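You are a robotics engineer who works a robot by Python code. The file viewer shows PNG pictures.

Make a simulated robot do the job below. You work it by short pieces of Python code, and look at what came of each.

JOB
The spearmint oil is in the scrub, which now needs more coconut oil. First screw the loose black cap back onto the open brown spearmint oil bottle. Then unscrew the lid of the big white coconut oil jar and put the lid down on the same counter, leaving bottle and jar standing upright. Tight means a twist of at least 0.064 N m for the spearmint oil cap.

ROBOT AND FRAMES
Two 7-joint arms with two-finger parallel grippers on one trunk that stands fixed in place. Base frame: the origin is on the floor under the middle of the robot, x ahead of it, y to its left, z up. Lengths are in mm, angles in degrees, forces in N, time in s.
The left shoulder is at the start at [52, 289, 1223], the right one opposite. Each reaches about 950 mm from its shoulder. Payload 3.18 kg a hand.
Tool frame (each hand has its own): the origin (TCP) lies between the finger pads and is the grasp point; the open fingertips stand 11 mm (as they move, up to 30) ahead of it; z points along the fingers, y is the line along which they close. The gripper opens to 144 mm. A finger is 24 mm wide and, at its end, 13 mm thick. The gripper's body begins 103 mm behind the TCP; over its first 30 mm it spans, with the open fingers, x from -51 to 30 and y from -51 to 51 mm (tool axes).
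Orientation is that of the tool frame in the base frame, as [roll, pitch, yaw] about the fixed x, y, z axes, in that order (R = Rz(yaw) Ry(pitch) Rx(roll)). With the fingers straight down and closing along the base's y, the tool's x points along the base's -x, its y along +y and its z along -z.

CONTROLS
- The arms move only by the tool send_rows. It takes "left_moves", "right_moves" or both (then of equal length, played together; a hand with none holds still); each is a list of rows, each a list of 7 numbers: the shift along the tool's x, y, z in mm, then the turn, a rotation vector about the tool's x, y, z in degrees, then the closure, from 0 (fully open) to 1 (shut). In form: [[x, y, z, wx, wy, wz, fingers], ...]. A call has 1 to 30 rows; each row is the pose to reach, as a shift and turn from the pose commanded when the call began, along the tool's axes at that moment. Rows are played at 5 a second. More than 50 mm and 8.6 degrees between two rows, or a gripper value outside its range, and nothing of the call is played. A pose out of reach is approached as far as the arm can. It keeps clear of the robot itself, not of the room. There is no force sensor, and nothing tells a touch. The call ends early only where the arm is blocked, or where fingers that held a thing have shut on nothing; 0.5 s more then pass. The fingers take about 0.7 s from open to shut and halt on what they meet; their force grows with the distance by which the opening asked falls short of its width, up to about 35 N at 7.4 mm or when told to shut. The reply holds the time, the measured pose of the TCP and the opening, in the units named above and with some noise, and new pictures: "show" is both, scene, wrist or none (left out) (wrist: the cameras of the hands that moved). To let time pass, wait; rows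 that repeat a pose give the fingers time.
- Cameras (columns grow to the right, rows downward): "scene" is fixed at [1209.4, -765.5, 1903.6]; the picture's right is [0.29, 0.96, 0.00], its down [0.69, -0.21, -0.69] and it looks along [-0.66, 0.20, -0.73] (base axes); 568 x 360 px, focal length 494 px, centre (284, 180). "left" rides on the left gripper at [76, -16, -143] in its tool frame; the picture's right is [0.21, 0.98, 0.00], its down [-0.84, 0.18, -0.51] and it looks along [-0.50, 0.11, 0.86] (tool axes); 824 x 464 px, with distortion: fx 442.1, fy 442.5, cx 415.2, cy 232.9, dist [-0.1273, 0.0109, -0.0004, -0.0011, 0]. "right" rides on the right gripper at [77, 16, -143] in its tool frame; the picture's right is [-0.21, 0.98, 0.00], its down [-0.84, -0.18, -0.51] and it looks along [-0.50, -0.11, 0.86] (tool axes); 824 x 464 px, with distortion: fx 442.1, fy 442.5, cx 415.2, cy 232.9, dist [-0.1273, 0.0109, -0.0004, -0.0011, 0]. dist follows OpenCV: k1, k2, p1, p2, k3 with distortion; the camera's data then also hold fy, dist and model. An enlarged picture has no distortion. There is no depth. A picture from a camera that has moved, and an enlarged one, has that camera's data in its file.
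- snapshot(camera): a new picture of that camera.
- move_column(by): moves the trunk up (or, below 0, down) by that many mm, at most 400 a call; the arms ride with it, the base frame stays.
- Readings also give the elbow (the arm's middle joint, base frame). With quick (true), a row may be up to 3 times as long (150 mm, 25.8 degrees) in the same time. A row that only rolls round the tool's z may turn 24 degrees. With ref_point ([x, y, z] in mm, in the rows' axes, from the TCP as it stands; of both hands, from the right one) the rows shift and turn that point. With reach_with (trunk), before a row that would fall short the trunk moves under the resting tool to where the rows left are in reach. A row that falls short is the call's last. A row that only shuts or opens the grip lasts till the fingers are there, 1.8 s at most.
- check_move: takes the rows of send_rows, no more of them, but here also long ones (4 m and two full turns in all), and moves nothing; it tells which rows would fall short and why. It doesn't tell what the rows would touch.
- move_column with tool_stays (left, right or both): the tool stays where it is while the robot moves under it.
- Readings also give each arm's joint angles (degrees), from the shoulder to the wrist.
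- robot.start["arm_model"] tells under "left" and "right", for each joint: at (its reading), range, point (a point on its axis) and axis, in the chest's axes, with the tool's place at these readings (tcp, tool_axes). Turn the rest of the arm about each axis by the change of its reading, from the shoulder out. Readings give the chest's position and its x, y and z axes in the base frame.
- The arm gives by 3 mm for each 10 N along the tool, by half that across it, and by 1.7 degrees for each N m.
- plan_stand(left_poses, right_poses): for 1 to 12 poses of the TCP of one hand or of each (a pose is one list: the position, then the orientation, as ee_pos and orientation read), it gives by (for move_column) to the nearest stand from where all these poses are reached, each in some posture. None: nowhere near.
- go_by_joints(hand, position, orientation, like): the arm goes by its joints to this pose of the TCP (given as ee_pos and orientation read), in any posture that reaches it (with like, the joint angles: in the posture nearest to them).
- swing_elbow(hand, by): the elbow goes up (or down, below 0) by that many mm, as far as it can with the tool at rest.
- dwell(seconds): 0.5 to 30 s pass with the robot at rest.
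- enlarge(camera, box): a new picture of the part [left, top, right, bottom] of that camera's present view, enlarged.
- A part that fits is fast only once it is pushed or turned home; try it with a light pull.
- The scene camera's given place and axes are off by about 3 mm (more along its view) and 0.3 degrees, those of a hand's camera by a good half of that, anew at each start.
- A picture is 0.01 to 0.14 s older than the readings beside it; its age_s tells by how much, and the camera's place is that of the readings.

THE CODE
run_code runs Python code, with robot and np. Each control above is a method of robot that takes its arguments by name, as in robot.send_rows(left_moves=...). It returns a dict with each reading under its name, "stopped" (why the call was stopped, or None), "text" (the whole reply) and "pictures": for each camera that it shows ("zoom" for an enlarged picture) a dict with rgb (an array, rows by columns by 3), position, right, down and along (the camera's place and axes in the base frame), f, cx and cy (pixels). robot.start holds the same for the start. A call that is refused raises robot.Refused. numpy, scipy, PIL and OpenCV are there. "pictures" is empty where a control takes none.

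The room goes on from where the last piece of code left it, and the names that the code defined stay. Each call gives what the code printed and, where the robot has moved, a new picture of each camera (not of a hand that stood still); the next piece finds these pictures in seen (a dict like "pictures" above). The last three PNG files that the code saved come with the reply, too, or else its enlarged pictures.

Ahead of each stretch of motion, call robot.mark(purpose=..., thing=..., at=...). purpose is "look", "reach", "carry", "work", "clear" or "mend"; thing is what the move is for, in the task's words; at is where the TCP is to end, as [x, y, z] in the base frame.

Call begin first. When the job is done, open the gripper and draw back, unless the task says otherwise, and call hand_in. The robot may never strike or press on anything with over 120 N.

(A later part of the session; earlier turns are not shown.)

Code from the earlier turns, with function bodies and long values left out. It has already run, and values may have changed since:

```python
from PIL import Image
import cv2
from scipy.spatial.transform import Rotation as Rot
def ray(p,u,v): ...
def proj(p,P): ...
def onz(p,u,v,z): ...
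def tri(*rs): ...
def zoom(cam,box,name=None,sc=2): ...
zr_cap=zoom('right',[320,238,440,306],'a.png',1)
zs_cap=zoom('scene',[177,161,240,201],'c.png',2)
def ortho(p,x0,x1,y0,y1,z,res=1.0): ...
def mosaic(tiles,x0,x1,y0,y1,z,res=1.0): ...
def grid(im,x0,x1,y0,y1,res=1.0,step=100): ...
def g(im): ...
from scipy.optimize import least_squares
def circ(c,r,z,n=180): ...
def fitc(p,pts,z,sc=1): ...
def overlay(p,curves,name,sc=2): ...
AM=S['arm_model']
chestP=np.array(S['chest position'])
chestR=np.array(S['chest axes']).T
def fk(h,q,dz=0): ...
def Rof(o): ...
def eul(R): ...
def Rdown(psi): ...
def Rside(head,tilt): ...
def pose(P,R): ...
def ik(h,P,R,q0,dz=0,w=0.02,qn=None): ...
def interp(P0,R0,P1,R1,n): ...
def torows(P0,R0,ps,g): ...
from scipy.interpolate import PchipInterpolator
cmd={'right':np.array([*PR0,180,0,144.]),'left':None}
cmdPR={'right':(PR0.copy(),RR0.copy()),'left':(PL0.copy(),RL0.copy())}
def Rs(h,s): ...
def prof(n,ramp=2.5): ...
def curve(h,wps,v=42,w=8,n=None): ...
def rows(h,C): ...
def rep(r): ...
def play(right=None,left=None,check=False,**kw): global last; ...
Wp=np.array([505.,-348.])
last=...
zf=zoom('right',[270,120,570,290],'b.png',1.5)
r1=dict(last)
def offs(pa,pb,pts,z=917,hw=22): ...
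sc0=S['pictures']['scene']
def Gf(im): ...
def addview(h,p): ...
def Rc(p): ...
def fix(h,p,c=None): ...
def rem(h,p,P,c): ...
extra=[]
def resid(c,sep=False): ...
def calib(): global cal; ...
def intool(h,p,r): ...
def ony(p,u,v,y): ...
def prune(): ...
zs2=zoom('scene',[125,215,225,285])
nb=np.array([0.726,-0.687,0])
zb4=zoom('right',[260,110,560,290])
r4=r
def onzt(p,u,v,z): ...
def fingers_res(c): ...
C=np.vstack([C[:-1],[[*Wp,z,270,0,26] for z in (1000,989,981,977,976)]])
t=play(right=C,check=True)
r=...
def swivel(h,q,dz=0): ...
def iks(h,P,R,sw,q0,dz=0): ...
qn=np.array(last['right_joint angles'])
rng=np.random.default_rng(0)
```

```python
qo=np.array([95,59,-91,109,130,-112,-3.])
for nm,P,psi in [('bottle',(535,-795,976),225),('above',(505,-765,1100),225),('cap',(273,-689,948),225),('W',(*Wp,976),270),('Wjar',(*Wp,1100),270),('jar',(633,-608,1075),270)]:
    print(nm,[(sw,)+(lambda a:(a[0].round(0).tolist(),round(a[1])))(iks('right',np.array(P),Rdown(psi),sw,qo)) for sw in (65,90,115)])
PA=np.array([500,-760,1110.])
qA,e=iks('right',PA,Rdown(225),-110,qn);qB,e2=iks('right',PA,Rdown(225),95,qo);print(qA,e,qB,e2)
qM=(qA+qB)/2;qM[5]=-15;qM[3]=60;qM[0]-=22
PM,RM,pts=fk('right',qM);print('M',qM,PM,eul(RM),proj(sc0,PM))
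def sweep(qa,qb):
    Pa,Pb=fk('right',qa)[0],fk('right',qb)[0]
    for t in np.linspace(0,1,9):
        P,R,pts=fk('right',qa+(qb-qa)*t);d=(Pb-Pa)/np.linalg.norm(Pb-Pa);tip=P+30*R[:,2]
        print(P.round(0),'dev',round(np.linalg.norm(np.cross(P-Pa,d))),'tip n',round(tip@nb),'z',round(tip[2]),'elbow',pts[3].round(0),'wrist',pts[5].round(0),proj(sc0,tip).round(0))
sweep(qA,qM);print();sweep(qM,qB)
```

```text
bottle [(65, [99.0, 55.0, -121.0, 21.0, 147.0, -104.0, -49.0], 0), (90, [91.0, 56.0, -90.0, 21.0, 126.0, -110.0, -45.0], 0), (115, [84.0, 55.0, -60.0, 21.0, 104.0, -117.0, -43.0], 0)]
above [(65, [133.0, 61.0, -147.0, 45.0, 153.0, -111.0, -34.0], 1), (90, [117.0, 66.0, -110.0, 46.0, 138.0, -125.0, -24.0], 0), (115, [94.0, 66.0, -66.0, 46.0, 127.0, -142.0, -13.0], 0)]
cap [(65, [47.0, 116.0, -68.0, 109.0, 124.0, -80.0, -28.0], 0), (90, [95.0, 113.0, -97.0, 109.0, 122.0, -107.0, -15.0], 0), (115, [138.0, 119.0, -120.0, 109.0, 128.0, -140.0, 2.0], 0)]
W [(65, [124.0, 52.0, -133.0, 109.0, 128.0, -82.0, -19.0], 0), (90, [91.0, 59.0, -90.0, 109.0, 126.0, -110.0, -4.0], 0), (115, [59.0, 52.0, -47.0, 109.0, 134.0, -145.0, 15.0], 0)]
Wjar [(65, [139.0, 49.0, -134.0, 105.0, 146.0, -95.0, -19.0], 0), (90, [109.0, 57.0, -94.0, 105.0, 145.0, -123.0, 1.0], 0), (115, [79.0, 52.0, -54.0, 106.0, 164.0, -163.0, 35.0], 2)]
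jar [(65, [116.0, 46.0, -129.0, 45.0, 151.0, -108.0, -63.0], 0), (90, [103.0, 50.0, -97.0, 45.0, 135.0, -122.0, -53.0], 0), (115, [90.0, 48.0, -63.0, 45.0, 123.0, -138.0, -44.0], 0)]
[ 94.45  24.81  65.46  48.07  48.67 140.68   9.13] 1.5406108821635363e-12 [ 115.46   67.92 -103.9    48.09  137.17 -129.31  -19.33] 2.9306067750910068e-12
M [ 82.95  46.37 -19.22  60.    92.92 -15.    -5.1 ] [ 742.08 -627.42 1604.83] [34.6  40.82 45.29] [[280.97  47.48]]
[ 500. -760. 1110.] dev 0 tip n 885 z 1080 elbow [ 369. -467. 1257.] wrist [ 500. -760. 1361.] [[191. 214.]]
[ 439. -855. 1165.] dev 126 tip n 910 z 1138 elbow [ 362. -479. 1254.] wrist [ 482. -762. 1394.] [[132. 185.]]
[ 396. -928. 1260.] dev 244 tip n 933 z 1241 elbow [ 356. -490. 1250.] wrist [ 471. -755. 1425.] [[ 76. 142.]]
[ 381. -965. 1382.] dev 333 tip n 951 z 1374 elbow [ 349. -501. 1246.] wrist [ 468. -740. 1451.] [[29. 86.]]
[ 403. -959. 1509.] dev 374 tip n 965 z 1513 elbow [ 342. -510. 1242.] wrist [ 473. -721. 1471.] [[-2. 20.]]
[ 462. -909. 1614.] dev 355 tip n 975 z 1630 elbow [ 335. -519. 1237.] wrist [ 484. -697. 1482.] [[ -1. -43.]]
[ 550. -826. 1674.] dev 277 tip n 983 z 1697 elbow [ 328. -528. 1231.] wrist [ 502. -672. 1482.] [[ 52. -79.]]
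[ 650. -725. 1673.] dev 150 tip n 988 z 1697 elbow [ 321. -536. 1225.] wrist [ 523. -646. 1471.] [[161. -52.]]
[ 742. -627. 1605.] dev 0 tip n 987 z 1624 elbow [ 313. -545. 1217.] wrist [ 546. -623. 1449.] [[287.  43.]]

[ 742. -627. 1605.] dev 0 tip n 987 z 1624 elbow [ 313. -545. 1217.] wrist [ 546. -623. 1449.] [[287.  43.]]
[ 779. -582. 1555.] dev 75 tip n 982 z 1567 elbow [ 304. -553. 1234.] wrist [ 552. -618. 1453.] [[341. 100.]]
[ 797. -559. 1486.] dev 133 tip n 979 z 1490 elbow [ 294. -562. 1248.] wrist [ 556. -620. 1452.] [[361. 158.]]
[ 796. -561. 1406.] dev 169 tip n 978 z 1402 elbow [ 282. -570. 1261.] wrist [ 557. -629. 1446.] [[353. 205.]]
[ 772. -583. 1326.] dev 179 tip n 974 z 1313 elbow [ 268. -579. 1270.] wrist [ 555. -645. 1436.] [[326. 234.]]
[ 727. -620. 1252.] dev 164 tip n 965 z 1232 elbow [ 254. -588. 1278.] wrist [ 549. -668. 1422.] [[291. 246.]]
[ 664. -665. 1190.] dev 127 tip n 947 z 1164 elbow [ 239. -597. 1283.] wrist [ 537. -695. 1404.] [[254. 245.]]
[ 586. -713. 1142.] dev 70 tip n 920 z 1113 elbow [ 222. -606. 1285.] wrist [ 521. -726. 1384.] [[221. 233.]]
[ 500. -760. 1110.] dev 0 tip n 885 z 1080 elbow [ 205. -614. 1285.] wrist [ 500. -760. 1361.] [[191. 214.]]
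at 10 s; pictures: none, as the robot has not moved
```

```python
import time
_ax=np.array(AM['right']['axis']);_ax/=np.linalg.norm(_ax,axis=1)[:,None];_pt=np.array(AM['right']['point']);_at=np.array(AM['right']['at'])
def fkv(Q):
    n=len(Q);R=np.tile(np.eye(3),(n,1,1));t=np.zeros((n,3));pts=[]
    for i in range(7):
        pts.append(R@_pt[i]+t);Ri=Rot.from_rotvec(np.outer(np.radians(Q[:,i]-_at[i]),_ax[i])).as_matrix()
        t=np.einsum('nij,nj->ni',R,_pt[i]-Ri@_pt[i])+t;R=R@Ri
    P=R@np.array(AM['right']['tcp'])+t;Rt=R@np.array(AM['right']['tool_axes']).T
    return P@chestR.T+chestP,chestR@Rt,[p@chestR.T+chestP for p in pts]
Pup=np.array([530,-790,1040.])
def obj(x):
    qa=np.r_[x[:6],0];qb=np.r_[x[6:],0];Q=qa+np.outer(np.linspace(0,1,11),qb-qa);P,R,pts=fkv(Q)
    d=P[-1]-P[0];s=np.clip((P-P[0])@d/(d@d+1e-6),0,1);dev=np.linalg.norm(P-P[0]-np.outer(s,d),axis=1)
    Z=R[:,:,2];tilt=np.degrees(np.arccos(-Z[:,2]));tip=P+30*Z
    L=np.linalg.norm(P[0]-Pup)+np.linalg.norm(P[-1]-Pup)+np.linalg.norm(np.diff(P,axis=0),axis=1).sum()+4*(tilt[0]+tilt[-1])
    pos=lambda a:np.maximum(a,0)
    bar=np.minimum(pos(tip@nb-950),pos(1190-tip[:,2]))
    return np.r_[L/12,pos(dev-165),pos(1130-tip[:,2]),bar,(swivel('right',qa)+112)*3,pos(swivel('right',qb)%360-115)*3,pos(80-swivel('right',qb)%360)*3]
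t0=time.time()
s=least_squares(obj,[90,35,68,25,75,60,85,58,-65,25,100,-60],bounds=([40,0,20,18,0,25,40,20,-130,18,40,-140],[140,80,110,70,150,140,140,100,-20,70,150,-25]),max_nfev=150)
qa=np.r_[s.x[:6],10];qb=np.r_[s.x[6:],-20];print(qa,qb,s.fun[0]*12,time.time()-t0)
sweep(qa,qb)
for q in (qa,qb): P,R,_=fk('right',q);print(P,R[:,2],eul(R),swivel('right',q))
```

```text
[105.13  29.39  57.16  18.01  59.01 101.73  10.  ] [ 70.12  67.98 -41.31  18.   150.   -25.3  -20.  ] 1369.7591344091165 1.1684813499450684
[ 587. -839. 1206.] dev 0 tip n 1014 z 1181 elbow [ 343. -490. 1315.] wrist [ 581. -706. 1419.] [[140. 226.]]
[ 562. -925. 1221.] dev 39 tip n 1059 z 1201 elbow [ 333. -511. 1295.] wrist [ 562. -739. 1390.] [[ 85. 220.]]
[ 546. -992. 1247.] dev 77 tip n 1097 z 1233 elbow [ 321. -531. 1276.] wrist [ 544. -769. 1362.] [[ 38. 211.]]
[  544. -1038.  1275.] dev 108 tip n 1130 z 1268 elbow [ 307. -548. 1258.] wrist [ 524. -795. 1333.] [[ -0. 204.]]
[  554. -1064.  1296.] dev 126 tip n 1158 z 1295 elbow [ 291. -564. 1241.] wrist [ 504. -818. 1304.] [[-25. 203.]]
[  572. -1073.  1299.] dev 126 tip n 1180 z 1302 elbow [ 273. -579. 1226.] wrist [ 481. -841. 1273.] [[-34. 211.]]
[  592. -1069.  1281.] dev 104 tip n 1193 z 1285 elbow [ 253. -593. 1212.] wrist [ 455. -862. 1242.] [[-26. 229.]]
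[  603. -1055.  1239.] dev 62 tip n 1193 z 1243 elbow [ 231. -606. 1200.] wrist [ 423. -884. 1212.] [[ -4. 251.]]
[  597. -1037.  1180.] dev 0 tip n 1176 z 1179 elbow [ 206. -618. 1190.] wrist [ 384. -905. 1183.] [[ 26. 268.]]
[ 586.6  -839.26 1206.15] [ 0.02 -0.53 -0.85] [-177.42  -32.11  -92.32] -113.73316948810567
[  597.12 -1037.43  1179.75] [ 0.85 -0.53 -0.01] [90.95 32.52 58.59] 120.25254193401624
at 10 s; pictures: none, as the robot has not moved
```

```python
def obj2(x,fixa=None):
    if fixa is not None: x=np.r_[fixa[:6],x]
    qa=np.r_[x[:6],0];qb=np.r_[x[6:],0];Q=qa+np.outer(np.linspace(0,1,11),qb-qa);P,R,pts=fkv(Q);tip=P+30*R[:,:,2];pos=lambda a:np.maximum(a,0)
    o=obj(x)
    if fixa is not None:o[-3]=0
    return np.r_[o,pos(60-proj(sc0,tip)[:,0]),np.minimum(pos(tip@nb-940),pos(1230-tip[:,2])),pos(1230-pts[5][:,2])]
res=[]
for k in range(6):
    x0=np.array([90,25,68,25,75,60,85,45,-65,25,100,-60.])+rng.uniform(-1,1,12)*[8,15,10,6,20,30,8,15,20,6,30,30]
    s=least_squares(obj2,x0,bounds=([40,0,20,20,0,25,40,10,-130,20,40,-140],[140,80,110,70,150,140,140,100,-20,70,145,-30]),max_nfev=150);res.append((s.cost,s.x));print(round(s.cost),s.x.round(0))
x=min(res,key=lambda a:a[0])[1]
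qa=np.r_[x[:6],10];qb=np.r_[x[6:],-20];sweep(qa,qb)
for q in (qa,qb): P,R,_=fk('right',q);print(P,R[:,2],eul(R),swivel('right',q))
```

```text
8086 [ 82.   6.  66.  43.  24.  41.  49.  84. -20.  48. 145. -95.]
8086 [ 82.   6.  66.  43.  24.  41.  49.  85. -20.  48. 145. -95.]
8559 [ 87.  17.  66.  20.  16.  57.  80.  63. -49.  20. 145. -40.]
8559 [ 87.  17.  66.  20.  16.  57.  80.  63. -49.  20. 145. -40.]
8559 [ 87.  17.  66.  20.  16.  57.  80.  63. -49.  20. 145. -40.]
8559 [ 87.  17.  66.  20.  16.  57.  80.  63. -49.  20. 145. -40.]
[ 704. -821. 1234.] dev 0 tip n 1099 z 1235 elbow [ 409. -355. 1180.] wrist [ 662. -573. 1225.] [[144. 261.]]
[ 693. -886. 1284.] dev 82 tip n 1138 z 1290 elbow [ 391. -413. 1163.] wrist [ 618. -652. 1234.] [[ 93. 247.]]
[ 687. -920. 1333.] dev 139 tip n 1157 z 1343 elbow [ 363. -466. 1151.] wrist [ 570. -715. 1247.] [[ 61. 229.]]
[ 686. -923. 1367.] dev 166 tip n 1159 z 1380 elbow [ 329. -514. 1144.] wrist [ 524. -762. 1261.] [[ 54. 215.]]
[ 688. -903. 1375.] dev 160 tip n 1146 z 1387 elbow [ 288. -556. 1144.] wrist [ 482. -798. 1276.] [[ 73. 211.]]
[ 682. -873. 1350.] dev 127 tip n 1119 z 1357 elbow [ 244. -591. 1150.] wrist [ 443. -826. 1288.] [[106. 217.]]
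[ 657. -844. 1298.] dev 79 tip n 1078 z 1298 elbow [ 198. -618. 1164.] wrist [ 406. -849. 1297.] [[139. 225.]]
[ 604. -823. 1232.] dev 31 tip n 1021 z 1224 elbow [ 151. -638. 1186.] wrist [ 368. -869. 1303.] [[159. 225.]]
[ 522. -814. 1171.] dev 0 tip n 949 z 1155 elbow [ 106. -650. 1215.] wrist [ 326. -888. 1309.] [[167. 212.]]
[ 704.15 -820.84 1234.2 ] [ 0.17 -0.99  0.03] [ 87.56 -35.14  10.95] -116.22128735146772
[ 522.14 -814.09 1171.34] [ 0.78  0.29 -0.55] [ 164.03   55.24 -178.67] 117.97188291095242
at 10 s; pictures: none, as the robot has not moved
```

```python
def obj3(x,fixa=None):
    o=obj2(x,fixa)
    if fixa is not None: x=np.r_[fixa[:6],x]
    qa=np.r_[x[:6],0];qb=np.r_[x[6:],0];Q=qa+np.outer(np.linspace(0,1,11),qb-qa);P,R,pts=fkv(Q)
    return np.r_[o,np.maximum(1195-pts[3][:,2],0)]
res=[]
for k in range(6):
    x0=np.array([90,25,68,35,55,60,85,55,-65,35,100,-70.])+rng.uniform(-1,1,12)*[8,10,10,12,20,30,8,15,20,12,30,30]
    s=least_squares(obj3,x0,bounds=([40,12,20,20,0,25,40,10,-130,20,40,-140],[140,80,110,70,150,140,140,100,-20,70,145,-30]),max_nfev=150);res.append((s.cost,s.x));print(round(s.cost),s.x.round(0))
x=min(res,key=lambda a:a[0])[1]
def bestj7(q):
    c=[(Rot.from_matrix(fk('right',np.r_[q[:6],j])[1]@Rdown(225).T).magnitude(),j) for j in range(-170,171,5)];return np.r_[q[:6],min(c)[1]]
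qa=bestj7(x[:6]);qb=bestj7(x[6:]);sweep(qa,qb)
for q in (qa,qb): P,R,_=fk('right',q);print(q,P,R[:,2],R[:,0],eul(R),swivel('right',q))
```

```text
8559 [ 87.  17.  66.  20.  16.  57.  80.  63. -49.  20. 145. -40.]
8592 [  86.   15.   67.   24.   20.   45.   67.   79.  -33.   41.  145. -103.]
8559 [ 87.  17.  66.  20.  16.  57.  80.  63. -49.  20. 145. -40.]
8904 [ 92.  12.  63.  25.  18. 109.  82.  57. -54.  20. 145. -30.]
8904 [ 92.  12.  63.  25.  19. 109.  82.  57. -54.  20. 145. -30.]
8559 [ 87.  17.  66.  20.  16.  57.  80.  63. -49.  20. 145. -40.]
[ 710. -844. 1223.] dev 0 tip n 1118 z 1222 elbow [ 392. -423. 1214.] wrist [ 682. -594. 1229.] [[131. 271.]]
[ 714. -885. 1266.] dev 47 tip n 1151 z 1268 elbow [ 379. -452. 1216.] wrist [ 657. -641. 1248.] [[ 98. 265.]]
[ 721. -911. 1303.] dev 87 tip n 1176 z 1308 elbow [ 364. -479. 1219.] wrist [ 631. -680. 1262.] [[ 73. 260.]]
[ 730. -925. 1329.] dev 116 tip n 1193 z 1336 elbow [ 348. -503. 1220.] wrist [ 606. -714. 1272.] [[ 58. 258.]]
[ 739. -928. 1340.] dev 129 tip n 1203 z 1347 elbow [ 331. -525. 1220.] wrist [ 581. -744. 1275.] [[ 55. 261.]]
[ 745. -925. 1332.] dev 123 tip n 1206 z 1339 elbow [ 312. -546. 1219.] wrist [ 555. -773. 1272.] [[ 62. 269.]]
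[ 744. -921. 1307.] dev 99 tip n 1201 z 1312 elbow [ 291. -565. 1217.] wrist [ 527. -801. 1262.] [[ 75. 279.]]
[ 730. -917. 1267.] dev 57 tip n 1187 z 1269 elbow [ 268. -583. 1213.] wrist [ 495. -830. 1247.] [[ 89. 287.]]
[ 701. -916. 1218.] dev 0 tip n 1164 z 1216 elbow [ 242. -600. 1210.] wrist [ 456. -860. 1228.] [[101. 289.]]
[ 86.98  17.16  66.48  20.    15.69  56.78 120.  ] [ 710.02 -843.66 1222.52] [ 0.11 -0.99 -0.03] [-0.79 -0.11  0.6 ] [ -91.98  -36.91 -172.43] -114.96511188490696
[  80.45   62.56  -48.93   20.    145.    -39.67 -125.  ] [ 700.7  -916.02 1217.54] [ 0.97 -0.22 -0.04] [-0.21 -0.84 -0.5 ] [ -92.84   30.3  -104.25] 122.29934253836686
at 10 s; pictures: none, as the robot has not moved
```

```python
def play_poses(h,ps,op,check=False,**kw):
    global last
    rw=torows(*cmdPR[h],ps,np.clip(1-np.array(op,float)/144,0,1))
    if check: return robot.check_move(**{h+'_moves':rw})['text']
    r=robot.send_rows(**{h+'_moves':rw},**kw);last=r;cmdPR[h]=(np.array(ps[-1][0],float),ps[-1][1]);rep(r)
    if r['stopped']:print(r['text'])
    return r
def resample(dense,v=44,w=8.2):
    P=np.array([p for p,_ in dense]);Rr=Rot.from_matrix([r for _,r in dense])
    s=np.r_[0,np.cumsum(np.maximum(np.linalg.norm(np.diff(P,axis=0),axis=1)/v,np.degrees((Rr[1:]*Rr[:-1].inv()).magnitude())/w))]
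    n=1
    while np.diff(np.r_[0,prof(n)]).max()*s[-1]>1:n+=1
    return [dense[min(np.searchsorted(s,x*s[-1]-1e-9),len(s)-1)] for x in prof(n)]
qa[0]+=5;qa[6]=105;Pa,Ra,pa=fk('right',qa)
def arcpath(Wpts,R0,R1):
    u=np.linspace(0,3,600);Wc=PchipInterpolator([0,1,2,3],np.array(Wpts,float))(u);a=PchipInterpolator([0,.7,2,3],[0,0,.5,1])(u)
    rv=Rot.from_matrix(R1@R0.T).as_rotvec();out=[]
    for w_,a_ in zip(Wc,a):
        R=Rot.from_rotvec(rv*a_).as_matrix()@R0;out.append((w_+251*R[:,2],R))
    return out
ps=[cmdPR['right']]+resample(arcpath([(535,-795,1227),(522,-790,1330),(585,-680,1400),pa[5]],Rdown(225),Ra))
for P,R in ps:
    tips=[P+28*R[:,2]+s*46*R[:,1] for s in(-1,1)];print(P.round(0),[(round(t@nb),round(t[2])) for t in tips])
t=play_poses('right',ps,64,check=True);print(t)
if t.startswith('every'):
    robot.mark(purpose='mend',thing='arm posture for carrying the spearmint oil bottle',at=[float(v) for v in ps[-1][0]])
    r=play_poses('right',ps,64)
```

```text
[ 535. -795.  976.] [(981, 948), (889, 948)]
[ 532. -795.  984.] [(979, 956), (887, 956)]
[ 527. -795. 1008.] [(974, 980), (882, 980)]
[ 522. -793. 1050.] [(970, 1022), (878, 1022)]
[ 523. -812. 1084.] [(986, 1060), (894, 1054)]
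[ 533. -830. 1111.] [(1007, 1092), (916, 1076)]
[ 546. -840. 1138.] [(1025, 1123), (936, 1100)]
[ 562. -847. 1166.] [(1043, 1157), (957, 1125)]
[ 579. -851. 1194.] [(1059, 1191), (976, 1152)]
[ 596. -855. 1220.] [(1074, 1222), (996, 1177)]
[ 615. -860. 1241.] [(1090, 1249), (1016, 1198)]
[ 634. -862. 1256.] [(1104, 1270), (1036, 1214)]
[ 653. -861. 1267.] [(1116, 1286), (1054, 1226)]
[ 672. -858. 1274.] [(1126, 1297), (1070, 1236)]
[ 692. -851. 1278.] [(1133, 1306), (1084, 1243)]
[ 704. -846. 1280.] [(1136, 1310), (1091, 1247)]
[ 708. -844. 1280.] [(1137, 1311), (1093, 1248)]
every row is in reach
t 14.8 stopped None chest [32.7, -0.6, 1221.8]
left [461.3, -234.4, 993.3] [-179.0, -70.1, -70.8] open 80.1 q [43.1, 5.4, -66.1, 106.7, -163.0, 53.0, -0.7] elbow [309.1, 291.1, 963.4]
right [707.2, -842.7, 1278.6] [-91.4, -47.1, -172.4] open 64.1 q [85.5, 22.4, 22.4, 21.4, 63.5, 64.6, 95.9] elbow [385.3, -440.5, 1222.6]
at 15 s; pictures: scene, right
```

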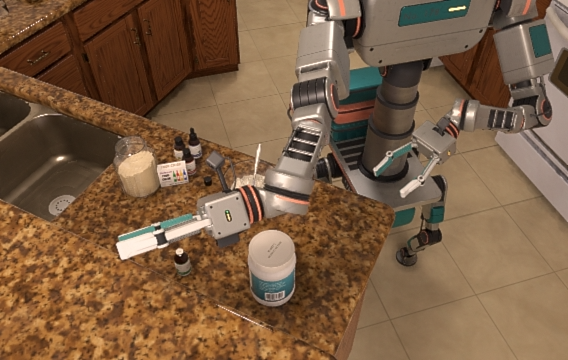

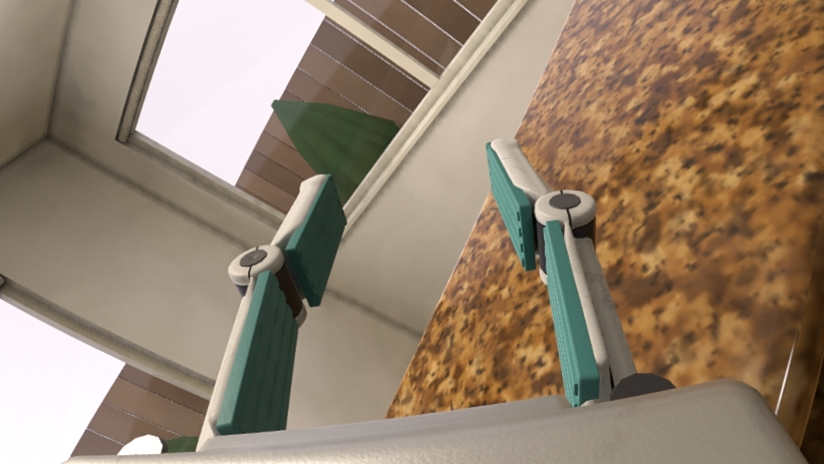

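```python
qa=np.array(last['right_joint angles']);print(swivel('right',qa))
res=[]
for k in range(8):
    x0=np.array([85,55,-65,35,100,-70.])+rng.uniform(-1,1,6)*[8,15,20,12,30,30]
    s=least_squares(lambda x:obj3(x,qa),x0,bounds=([40,10,-130,22,40,-140],[140,100,-20,70,145,-35]),max_nfev=150);res.append((s.cost,s.x));print(round(s.cost),s.x.round(0))
qb=bestj7(min(res,key=lambda a:a[0])[1]);sweep(qa,qb);P,R,_=fk('right',qb);print(qb,P,R[:,2],swivel('right',qb))
```

```text
-159.629114656321
8008 [ 64.  81. -33.  46. 145. -98.]
8181 [ 72.  69. -42.  31. 145. -46.]
8016 [  61.   84.  -29.   51.  145. -119.]
8008 [ 64.  81. -33.  46. 145. -98.]
8008 [ 64.  81. -33.  46. 145. -98.]
8181 [ 72.  69. -42.  31. 145. -46.]
8008 [ 64.  81. -33.  46. 145. -98.]
8181 [ 72.  69. -42.  31. 145. -46.]
[ 707. -844. 1279.] dev 0 tip n 1116 z 1278 elbow [ 386. -438. 1222.] wrist [ 678. -594. 1283.] [[123. 250.]]
[ 711. -897. 1321.] dev 56 tip n 1158 z 1326 elbow [ 366. -476. 1210.] wrist [ 640. -660. 1281.] [[ 78. 244.]]
[ 716. -923. 1356.] dev 89 tip n 1182 z 1365 elbow [ 341. -512. 1201.] wrist [ 597. -715. 1282.] [[ 52. 236.]]
[ 721. -924. 1377.] dev 97 tip n 1186 z 1388 elbow [ 312. -544. 1195.] wrist [ 554. -761. 1286.] [[ 50. 232.]]
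[ 722. -905. 1375.] dev 85 tip n 1172 z 1385 elbow [ 280. -573. 1191.] wrist [ 511. -797. 1292.] [[ 72. 231.]]
[ 710. -873. 1348.] dev 60 tip n 1140 z 1354 elbow [ 244. -597. 1191.] wrist [ 469. -826. 1298.] [[107. 234.]]
[ 679. -840. 1298.] dev 32 tip n 1091 z 1297 elbow [ 207. -618. 1195.] wrist [ 429. -849. 1303.] [[143. 236.]]
[ 623. -811. 1235.] dev 12 tip n 1026 z 1226 elbow [ 168. -634. 1203.] wrist [ 390. -867. 1307.] [[168. 231.]]
[ 541. -794. 1171.] dev 0 tip n 948 z 1154 elbow [ 129. -645. 1214.] wrist [ 351. -881. 1310.] [[179. 217.]]
[ 64.34  81.26 -32.99  45.8  145.   -98.48 -50.  ] [ 540.93 -794.16 1170.59] [ 0.76  0.35 -0.55] 120.40510018829073
at 15 s; pictures: none, as the robot has not moved
```

```python
Pb,Rb,_=fk('right',qb);Pb=Pb+[0,0,15]
robot.mark(purpose='mend',thing='arm posture for carrying the spearmint oil bottle',at=[float(v) for v in Pb])
try:
    r=robot.go_by_joints(hand='right',position=[float(v) for v in Pb],orientation=[float(v) for v in eul(Rb)],like=[float(v) for v in qb]);last=r
    print(r['text']);cmdPR['right']=(Pb.copy(),Rb.copy());print(Pb,eul(Rb))
except robot.Refused as e: print('refused',e)
```

```text
t: 19.6
left_ee_pos: [461.3, -234.3, 993.4]
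left_orientation: [179.8, -69.9, -70.1]
left_opening: 80.1
left_joint angles: [42.8, 5.3, -65.9, 106.5, -162.6, 53.2, -1.0]
left_elbow: [303.9, 294.6, 960.0]
right_ee_pos: [541.4, -795.3, 1186.7]
right_orientation: [-153.7, 52.2, -123.4]
right_opening: 64.1
right_joint angles: [65.5, 79.4, -28.0, 44.6, 141.6, -102.5, -46.9]
right_elbow: [141.0, -644.2, 1214.5]
trunk travel left (down, up): [-302.0, 67.0]
chest position: [31.7, -0.1, 1224.4]
chest axes: [[1.0, 0.0, -0.0099], [0.0, 1.0, 0.0], [0.0099, 0.0, 1.0]]
[ 540.93 -794.16 1185.59] [-153.82   51.9  -123.47]
at 20 s; pictures: scene, right
```

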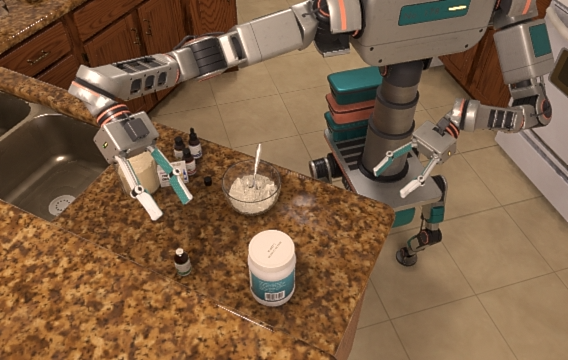

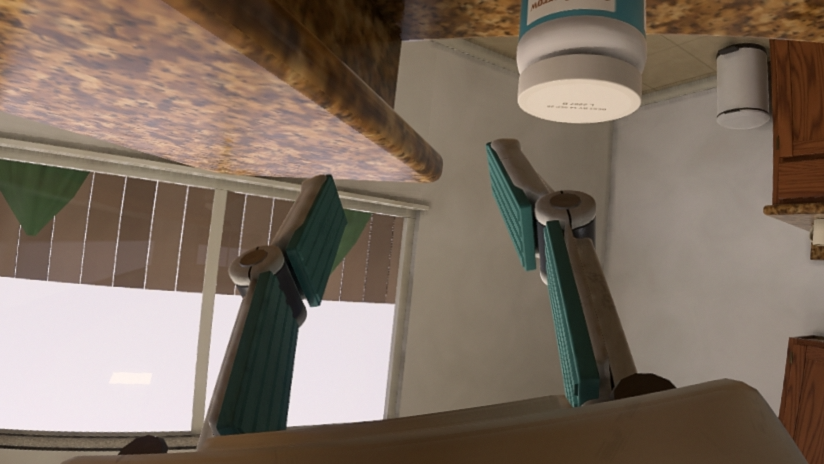

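```python
zr_jar=zoom('right',[455,0,705,141],'a.png',1.5)
zs3=zoom('scene',[150,235,213,275]);overlay(fix('scene',zs3),[circ((535,-795),8.3,992.5)],'b.png',2)
route=[((522,-786,1070),225),((535,-795,976),225),((505,-690,1050),235),((505,-440,1050),260),((*Wp,976),270),((*Wp,1120),260),((273,-689,1120),225),((273,-689,948),225),((273,-689,1120),240),((*Wp,1100),330),((*Wp,1000),330),((633,-608,1075),240),((*Wp,1100),240)]
print(play_poses('right',[(np.array(p,float),Rdown(a)) for p,a in route],60,check=True))
```

```text
every row is in reach
at 20 s; pictures: scene, a.png, b.png
```

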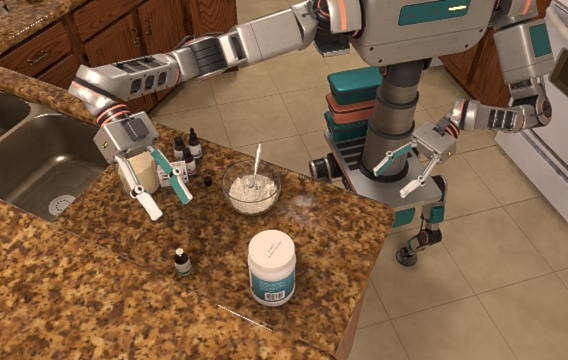

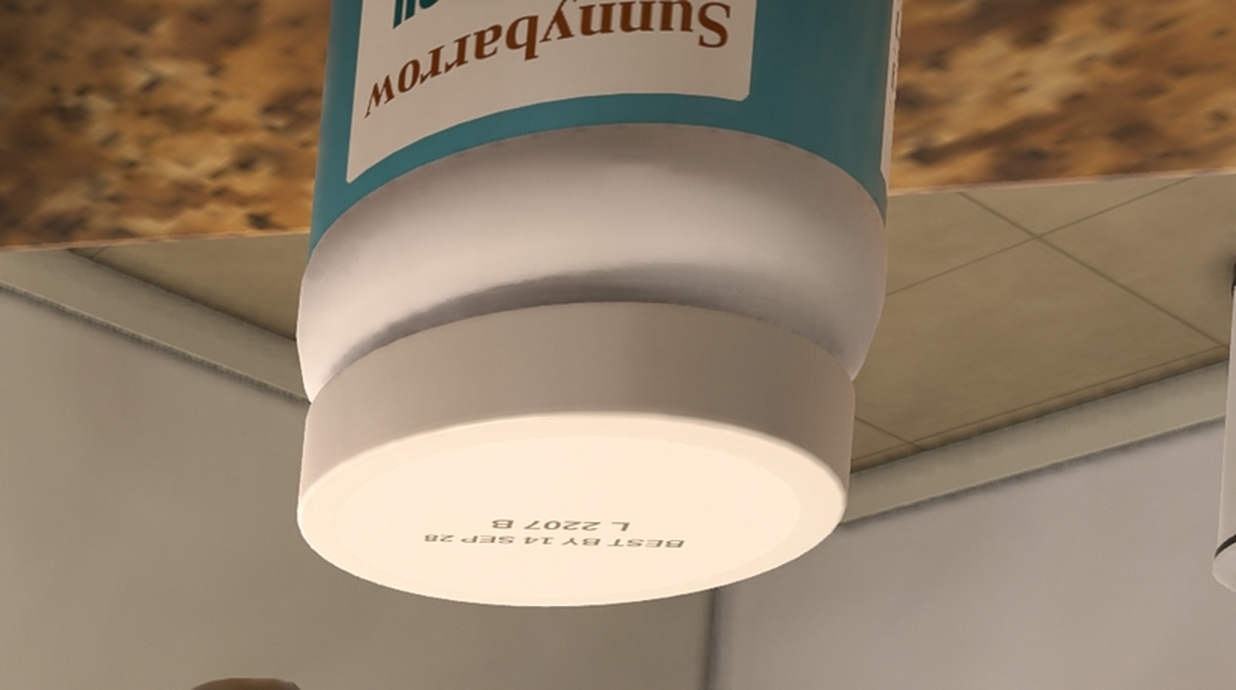

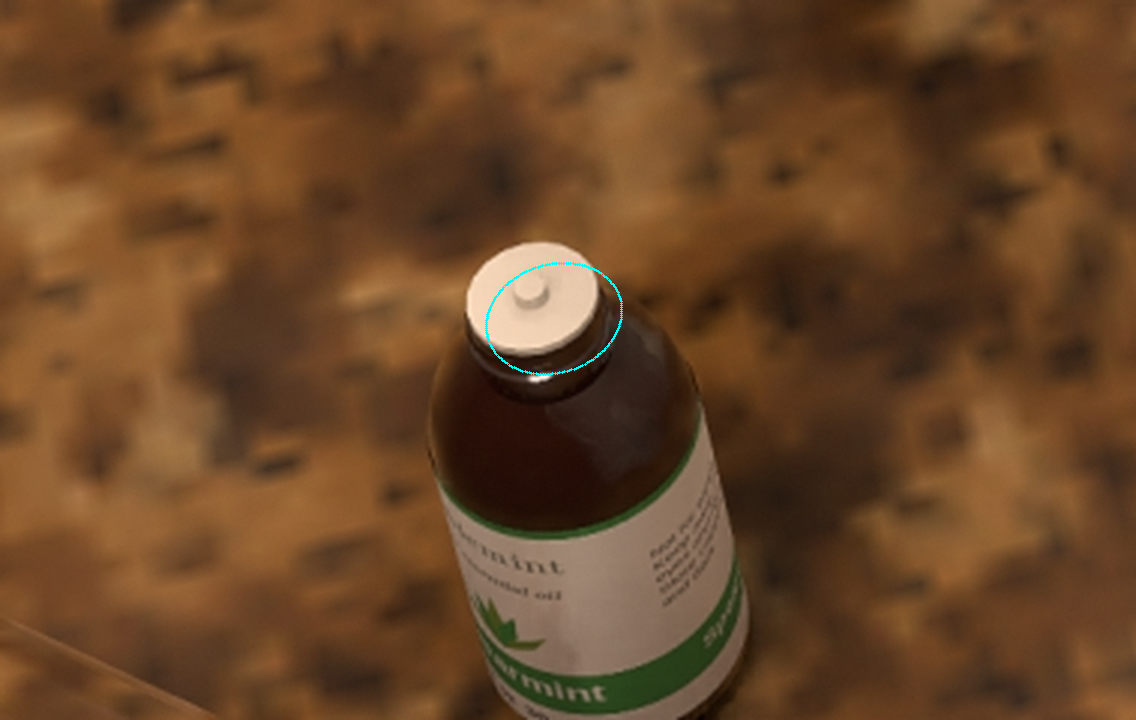

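```python
print(onz(fix('scene',zs3),533.5/2,297.5/2,993.5),onz(fix('scene',zs2),613/2,378/2,993.5))
u=np.linspace(0,3,600);Pc=PchipInterpolator([0,2,2.5,3],np.array([Pb,(526,-793,1070),(532.5,-796,1025),(533,-796,976)]))(u);a=PchipInterpolator([0,1,2.3,3],[0,.5,1,1])(u)
rv=Rot.from_matrix(Rdown(225)@Rb.T).as_rotvec()
ps=resample([(p,Rot.from_rotvec(rv*a_).as_matrix()@Rb) for p,a_ in zip(Pc,a)],v=25)
t=play_poses('right',ps,60,check=True);print(t,len(ps))
if t.startswith('every'):
    robot.mark(purpose='reach',thing='spearmint oil bottle',at=[533,-796,976])
    r=play_poses('right',ps,60);cmd['right']=np.array([533,-796,976,225,0,60.])
    z=zoom('right',[260,110,560,290]);overlay(fix('right',z),[circ(r['right_ee_pos'],8.2,992.5)],'a.png',1.5)
```

```text
[ 531.85 -796.91  993.5 ] [ 532.31 -797.45  993.5 ]
every row is in reach 13
t 22.6 stopped None chest [31.8, -0.1, 1224.4]
left [461.4, -234.2, 993.5] [179.9, -69.9, -70.1] open 80.1 q [42.9, 5.3, -65.9, 106.5, -162.6, 53.2, -1.0] elbow [303.9, 294.6, 960.0]
right [532.6, -796.2, 976.6] [-180.0, -0.2, -135.0] open 60.1 q [80.6, 55.2, -48.4, 22.5, 97.2, -119.4, -41.3] elbow [280.6, -572.6, 1206.2]
at 23 s; pictures: scene, right, a.png
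```

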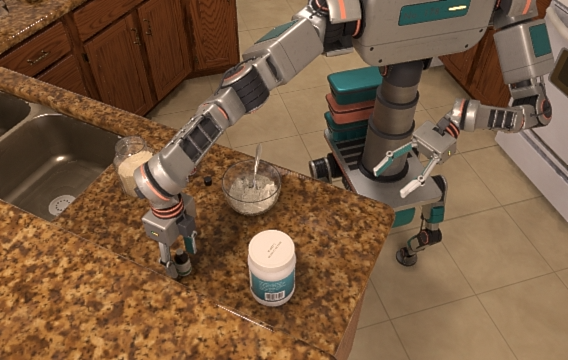

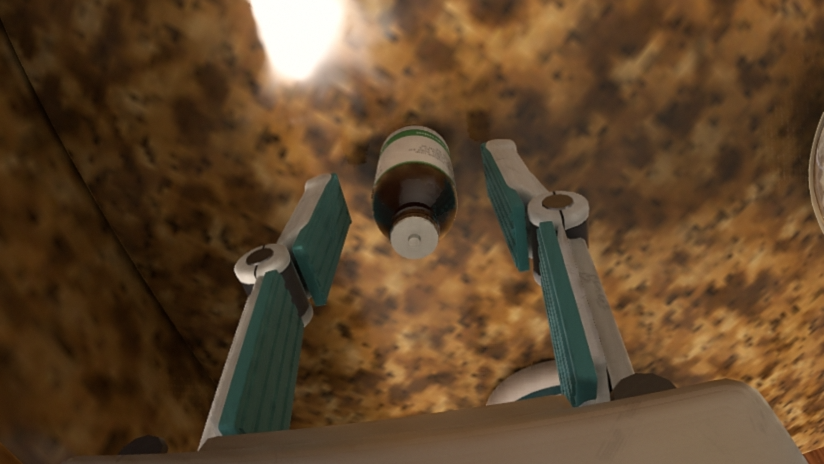

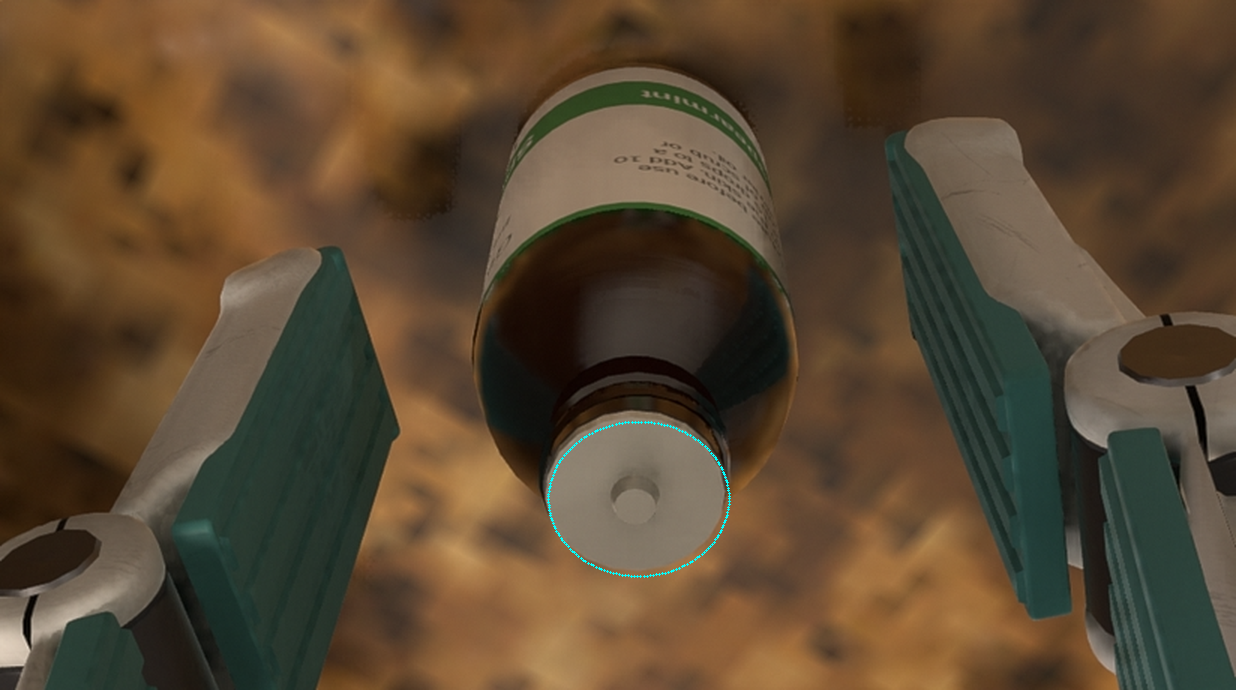

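```python
addview('right',seen['right'])
r=play(right=np.array([[533,-796,976,225,0,o] for o in (46,36,26)]))
print(swivel('right',np.array(r['right_joint angles'])))
if 30<r['right_opening']<35:
    robot.mark(purpose='carry',thing='spearmint oil bottle',at=[*Wp,976])
    r=robot.swing_elbow(hand='right',by=30);last=r;print(r['text']);print(swivel('right',np.array(r['right_joint angles'])))
```

```text
right 42 matches
t 24.3 stopped None chest [31.7, -0.1, 1224.4]
left [461.3, -234.3, 993.5] [179.9, -70.0, -70.0] open 80.1 q [42.8, 5.3, -65.9, 106.5, -162.6, 53.2, -1.0] elbow [303.9, 294.6, 960.0]
right [533.1, -795.2, 977.3] [-180.0, -0.1, -135.0] open 33.1 q [81.2, 54.7, -48.5, 21.3, 96.6, -118.9, -42.1] elbow [282.3, -572.0, 1207.0]
124.13214224561025
t: 26.2
left_ee_pos: [461.3, -234.2, 993.3]
left_orientation: [179.8, -70.0, -70.0]
left_opening: 80.1
left_joint angles: [42.8, 5.3, -65.9, 106.5, -162.6, 53.2, -1.0]
left_elbow: [303.9, 294.6, 960.0]
right_ee_pos: [533.1, -795.1, 977.2]
right_orientation: [-179.9, -0.1, -135.0]
right_opening: 33.1
right_joint angles: [94.7, 56.7, -103.8, 21.7, 134.5, -107.0, -46.4]
right_elbow: [278.6, -577.3, 1232.4]
trunk travel left (down, up): [-302.0, 67.0]
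chest position: [31.8, -0.1, 1224.1]
chest axes: [[0.9999, 0.0, -0.0101], [0.0, 1.0, 0.0], [0.0101, 0.0, 0.9999]]
79.33556087573173
at 26 s; pictures: scene, right
```

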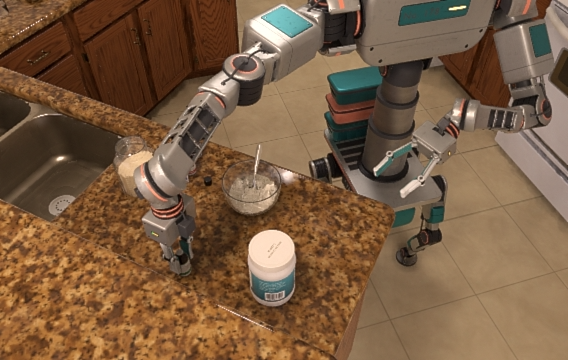

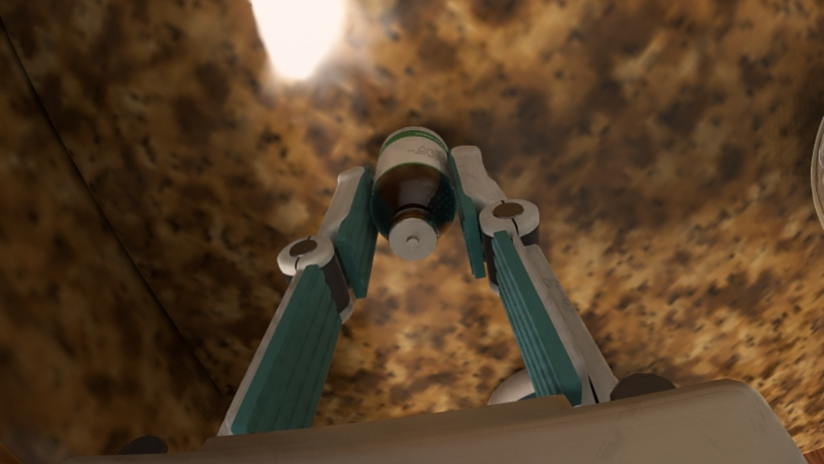

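```python
C=curve('right',[[526,-786,1015,227,0,26],[505,-690,1050,235,0,26],[505,-440,1050,260,0,26],[505,-356,1025,269,0,26],[*Wp,992,270,0,26]],v=40)
t=play(right=C,check=True);print(t,len(C))
if t.startswith('every'):
    r=play(right=C);print(swivel('right',np.array(r['right_joint angles'])))
    Image.fromarray(robot.snapshot(camera='left')['pictures']['left']['rgb']).save('a.png')
```

```text
every row is in reach 16
t 29.8 stopped None chest [32.5, -0.2, 1221.8]
left [461.5, -234.2, 993.6] [179.9, -69.8, -70.0] open 80.1 q [43.1, 5.3, -65.8, 106.7, -162.7, 53.5, -1.0] elbow [307.7, 294.5, 960.3]
right [506.8, -347.3, 990.9] [179.8, 0.2, -90.2] open 33.1 q [106.5, 58.2, -106.8, 109.0, 128.6, -101.6, -9.0] elbow [265.5, -584.6, 1271.5]
81.51080542069492
at 30 s; pictures: scene, right, a.png
```

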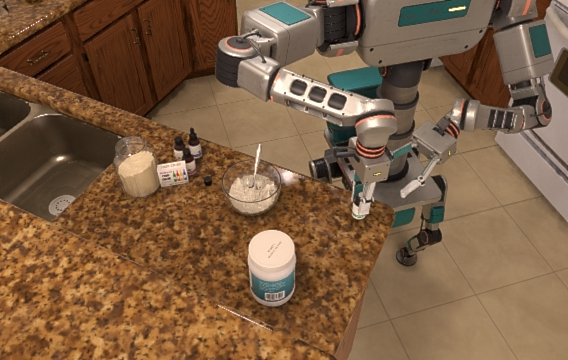

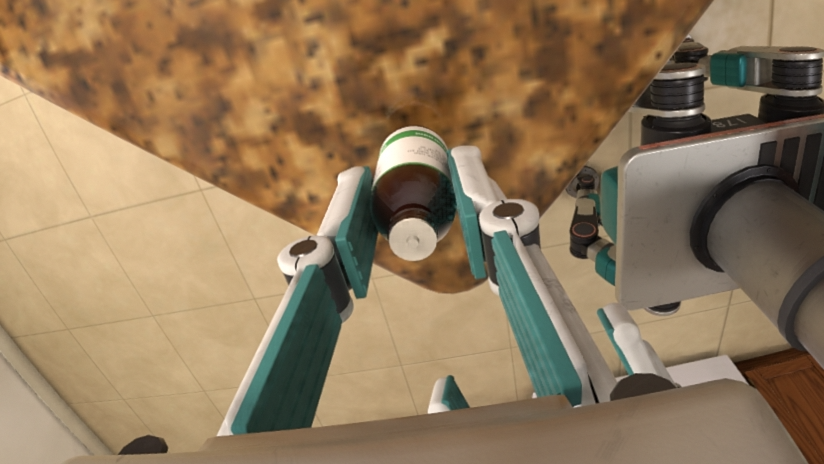

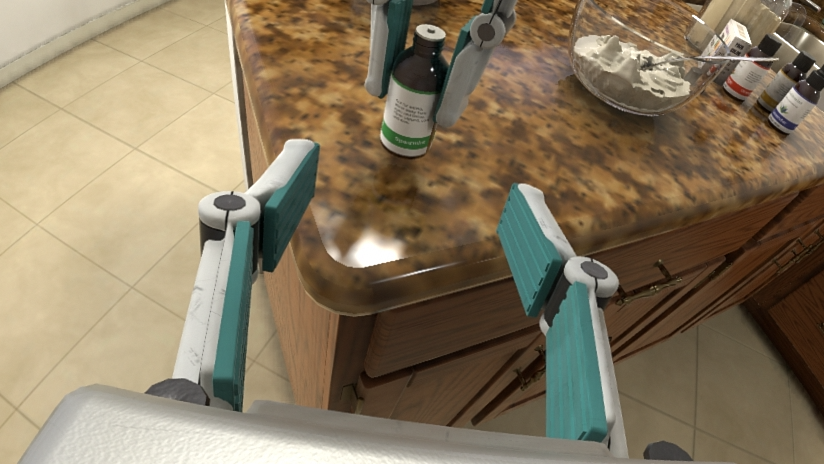

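```python
addview('right',seen['right'])
r=play(right=np.array([[*Wp,z,270,0,o] for z,o in ((985,26),(980,26),(978,26),(977.5,26),(977.5,38),(977.5,54))]))
zl=zoom('left',[290,30,540,200]);zl_r=r;Image.fromarray(zl['rgb']).resize((1236,int(zl['rgb'].shape[0]*1.5))).save('a.png')
addview('right',robot.snapshot(camera='right')['pictures']['right']);addview('left',robot.snapshot(camera='left')['pictures']['left']);prune();calib()
zlf=zoom('left',[270,120,570,290],'b.png',1.5)
```

```text
right 19 matches
t 31.9 stopped None chest [32.4, -0.1, 1221.8]
left [461.3, -234.3, 993.5] [179.9, -70.0, -70.1] open 80.1 q [43.1, 5.3, -65.8, 106.7, -162.7, 53.5, -1.0] elbow [307.7, 294.5, 960.3]
right [505.1, -348.8, 977.1] [179.8, 0.2, -89.8] open 54.1 q [104.7, 58.3, -106.7, 109.1, 126.5, -100.1, -10.0] elbow [263.0, -579.9, 1264.1]
right 17 matches
left 33 matches
144 144
65 65
81 81
98 98
44 44
42 35
19 19
17 17
33 27
[ 1.74  0.49 -1.63 -0.11  0.24 -0.07] [-0.49  2.27 -0.62  0.12  0.05 -0.05] [ 1.39 -0.34 -1.9   0.04 -0.04 -0.03] z 915.4585193313716
sd [0.96 1.08 0.91 0.04 0.04 0.04 0.35 0.58 0.58 0.03 0.03 0.04 0.57 0.4
 0.77 0.04 0.04 0.04 0.69]
[-0.06  0.15] [0.3  0.19]
[0.13 0.21] [0.06 0.14]
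[ 1.21 -1.65] [0.21 0.41]
[-0.51  0.  ] [0.08 0.12]
[-0.3   0.44] [0.14 0.21]
[ 0.13 -0.14] [0.11 0.33]
[-0.72  0.1 ] [0.17 0.07]
[-0.31 -0.04] [0.42 0.2 ]
[0.93 0.22] [0.09 0.11]
at 32 s; pictures: scene, right, a.png, b.png
```

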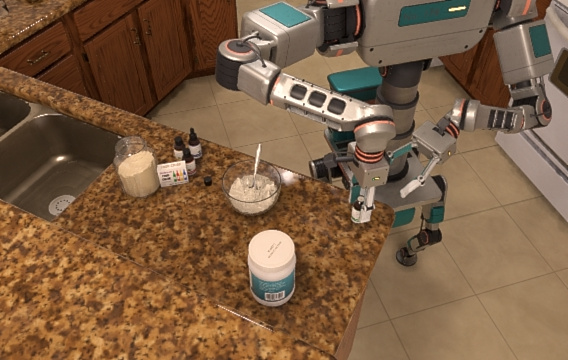

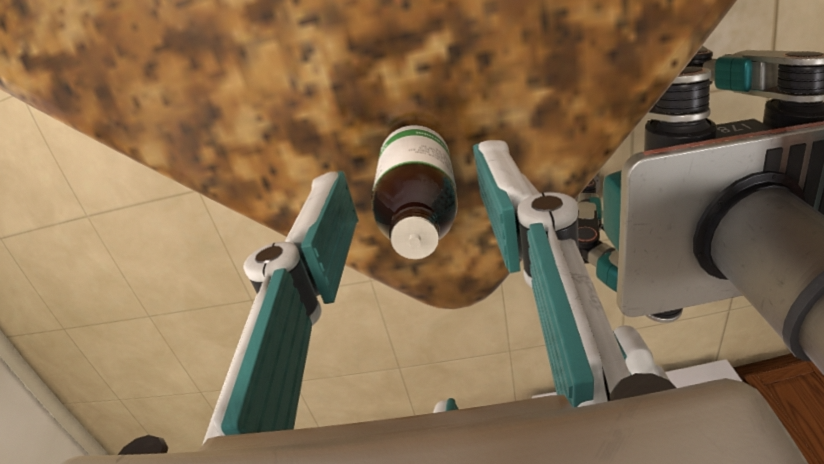

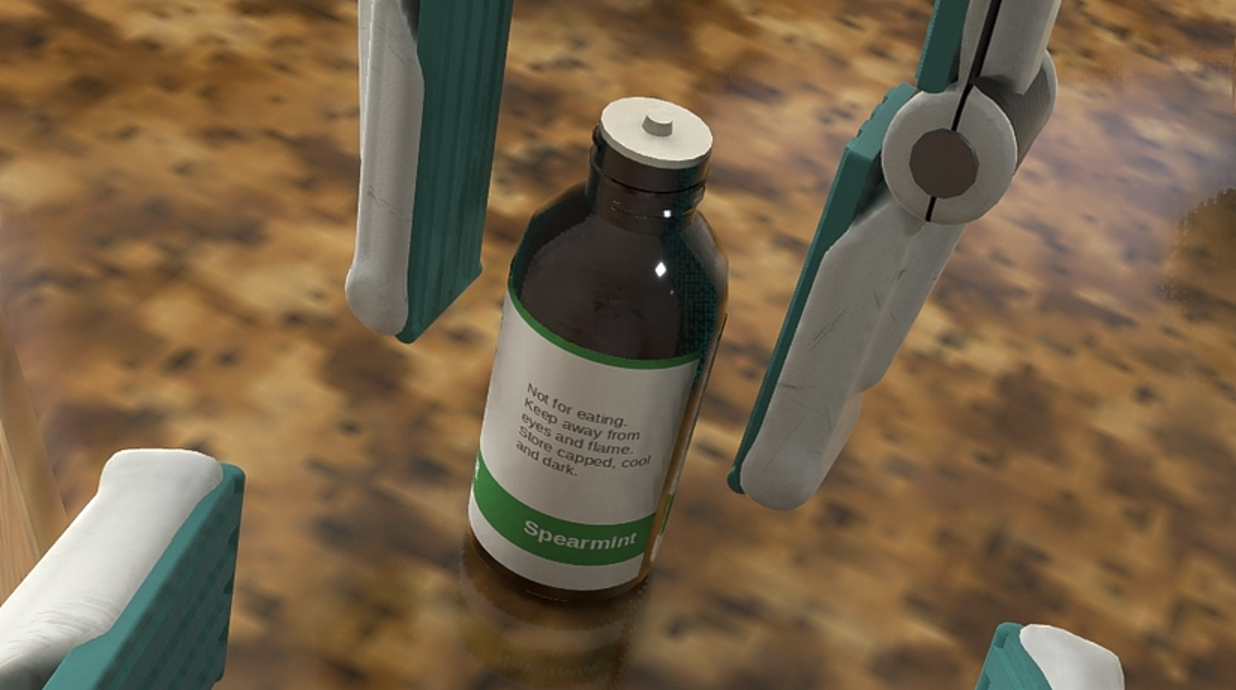

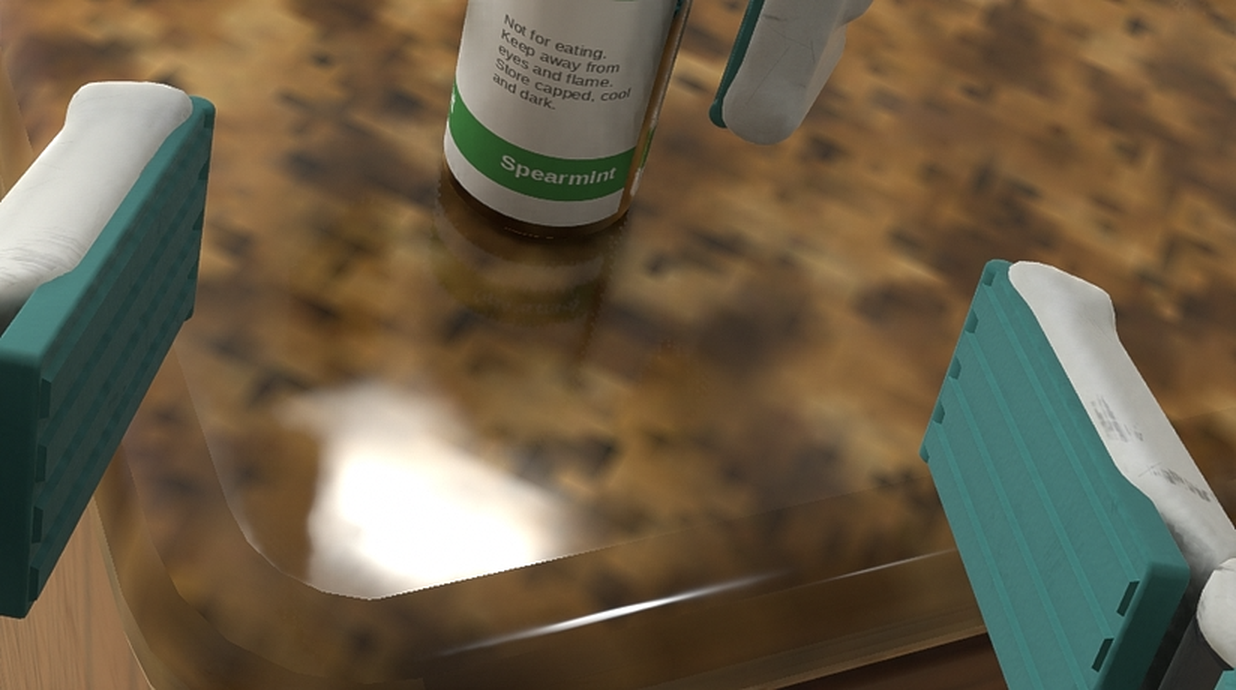

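```python
zr=zoom('right',[260,110,560,290])
def whitecen(p,box,thr=120):
    l,t,r_,b=box;im=p['rgb'][t:b,l:r_].astype(int);m=(im.min(2)>thr).astype(np.uint8)
    cs,_=cv2.findContours(m,cv2.RETR_EXTERNAL,cv2.CHAIN_APPROX_NONE);c=max(cs,key=cv2.contourArea);(u,v),ax,_=cv2.fitEllipse(c);return u+l+.5,v+t+.5,ax
u,v,ax=whitecen(zr,(345,262,510,400));print(u,v,ax)
BW,e=tri(ray(fix('right',zr),u,v),ray(fix('left',zl),657/1.5,129/1.5));print(BW,e)
capT,e=tri(ray(fix('right',zr_cap),414,267.5),ray(fix('scene',zs_cap),553/2,322/2));print(capT,e)
C=curve('right',[[*Wp,1050,268,0,54],[440,-450,1135,255,0,50],[305,-650,1130,230,0,46],[*capT[:2],1070,225,0,46],[*capT[:2],1015,225,0,46]],v=42)
n=len(C);L=curve('left',[[*BW[:2],949,-70,20,66]],n=10)
L=np.vstack([np.tile(cmd['left'],(6,1)),L,np.tile(L[-1],(n-16,1))])
t=play(right=C,left=L,check=True);print(t,n)
if t.startswith('every') and np.linalg.norm(BW[:2]-Wp)<5:
    robot.mark(purpose='reach',thing='black cap (right hand) and spearmint oil bottle (left hand)',at=[float(capT[0]),float(capT[1]),948])
    r=play(right=C,left=L)
```

```text
423.51546478271484 327.84398651123047 (103.4456558227539, 117.25666809082031)
[ 505.16 -347.75  994.04] [0.4, 0.4]
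[ 272.09 -689.54  934.37] [0.1, 0.1]
right hand would fall short: row 10, 11, 12, 13, 14, 15 (row 10: joint 1, 5 at its end (1 is at the shoulder); short by 12.0 mm and 1.0 degrees; another posture of the arm reaches the last pose; with reach_with the robot looks for a place from which the rows are in reach) 17
at 32 s; pictures: scene, 093_zoom.png
```

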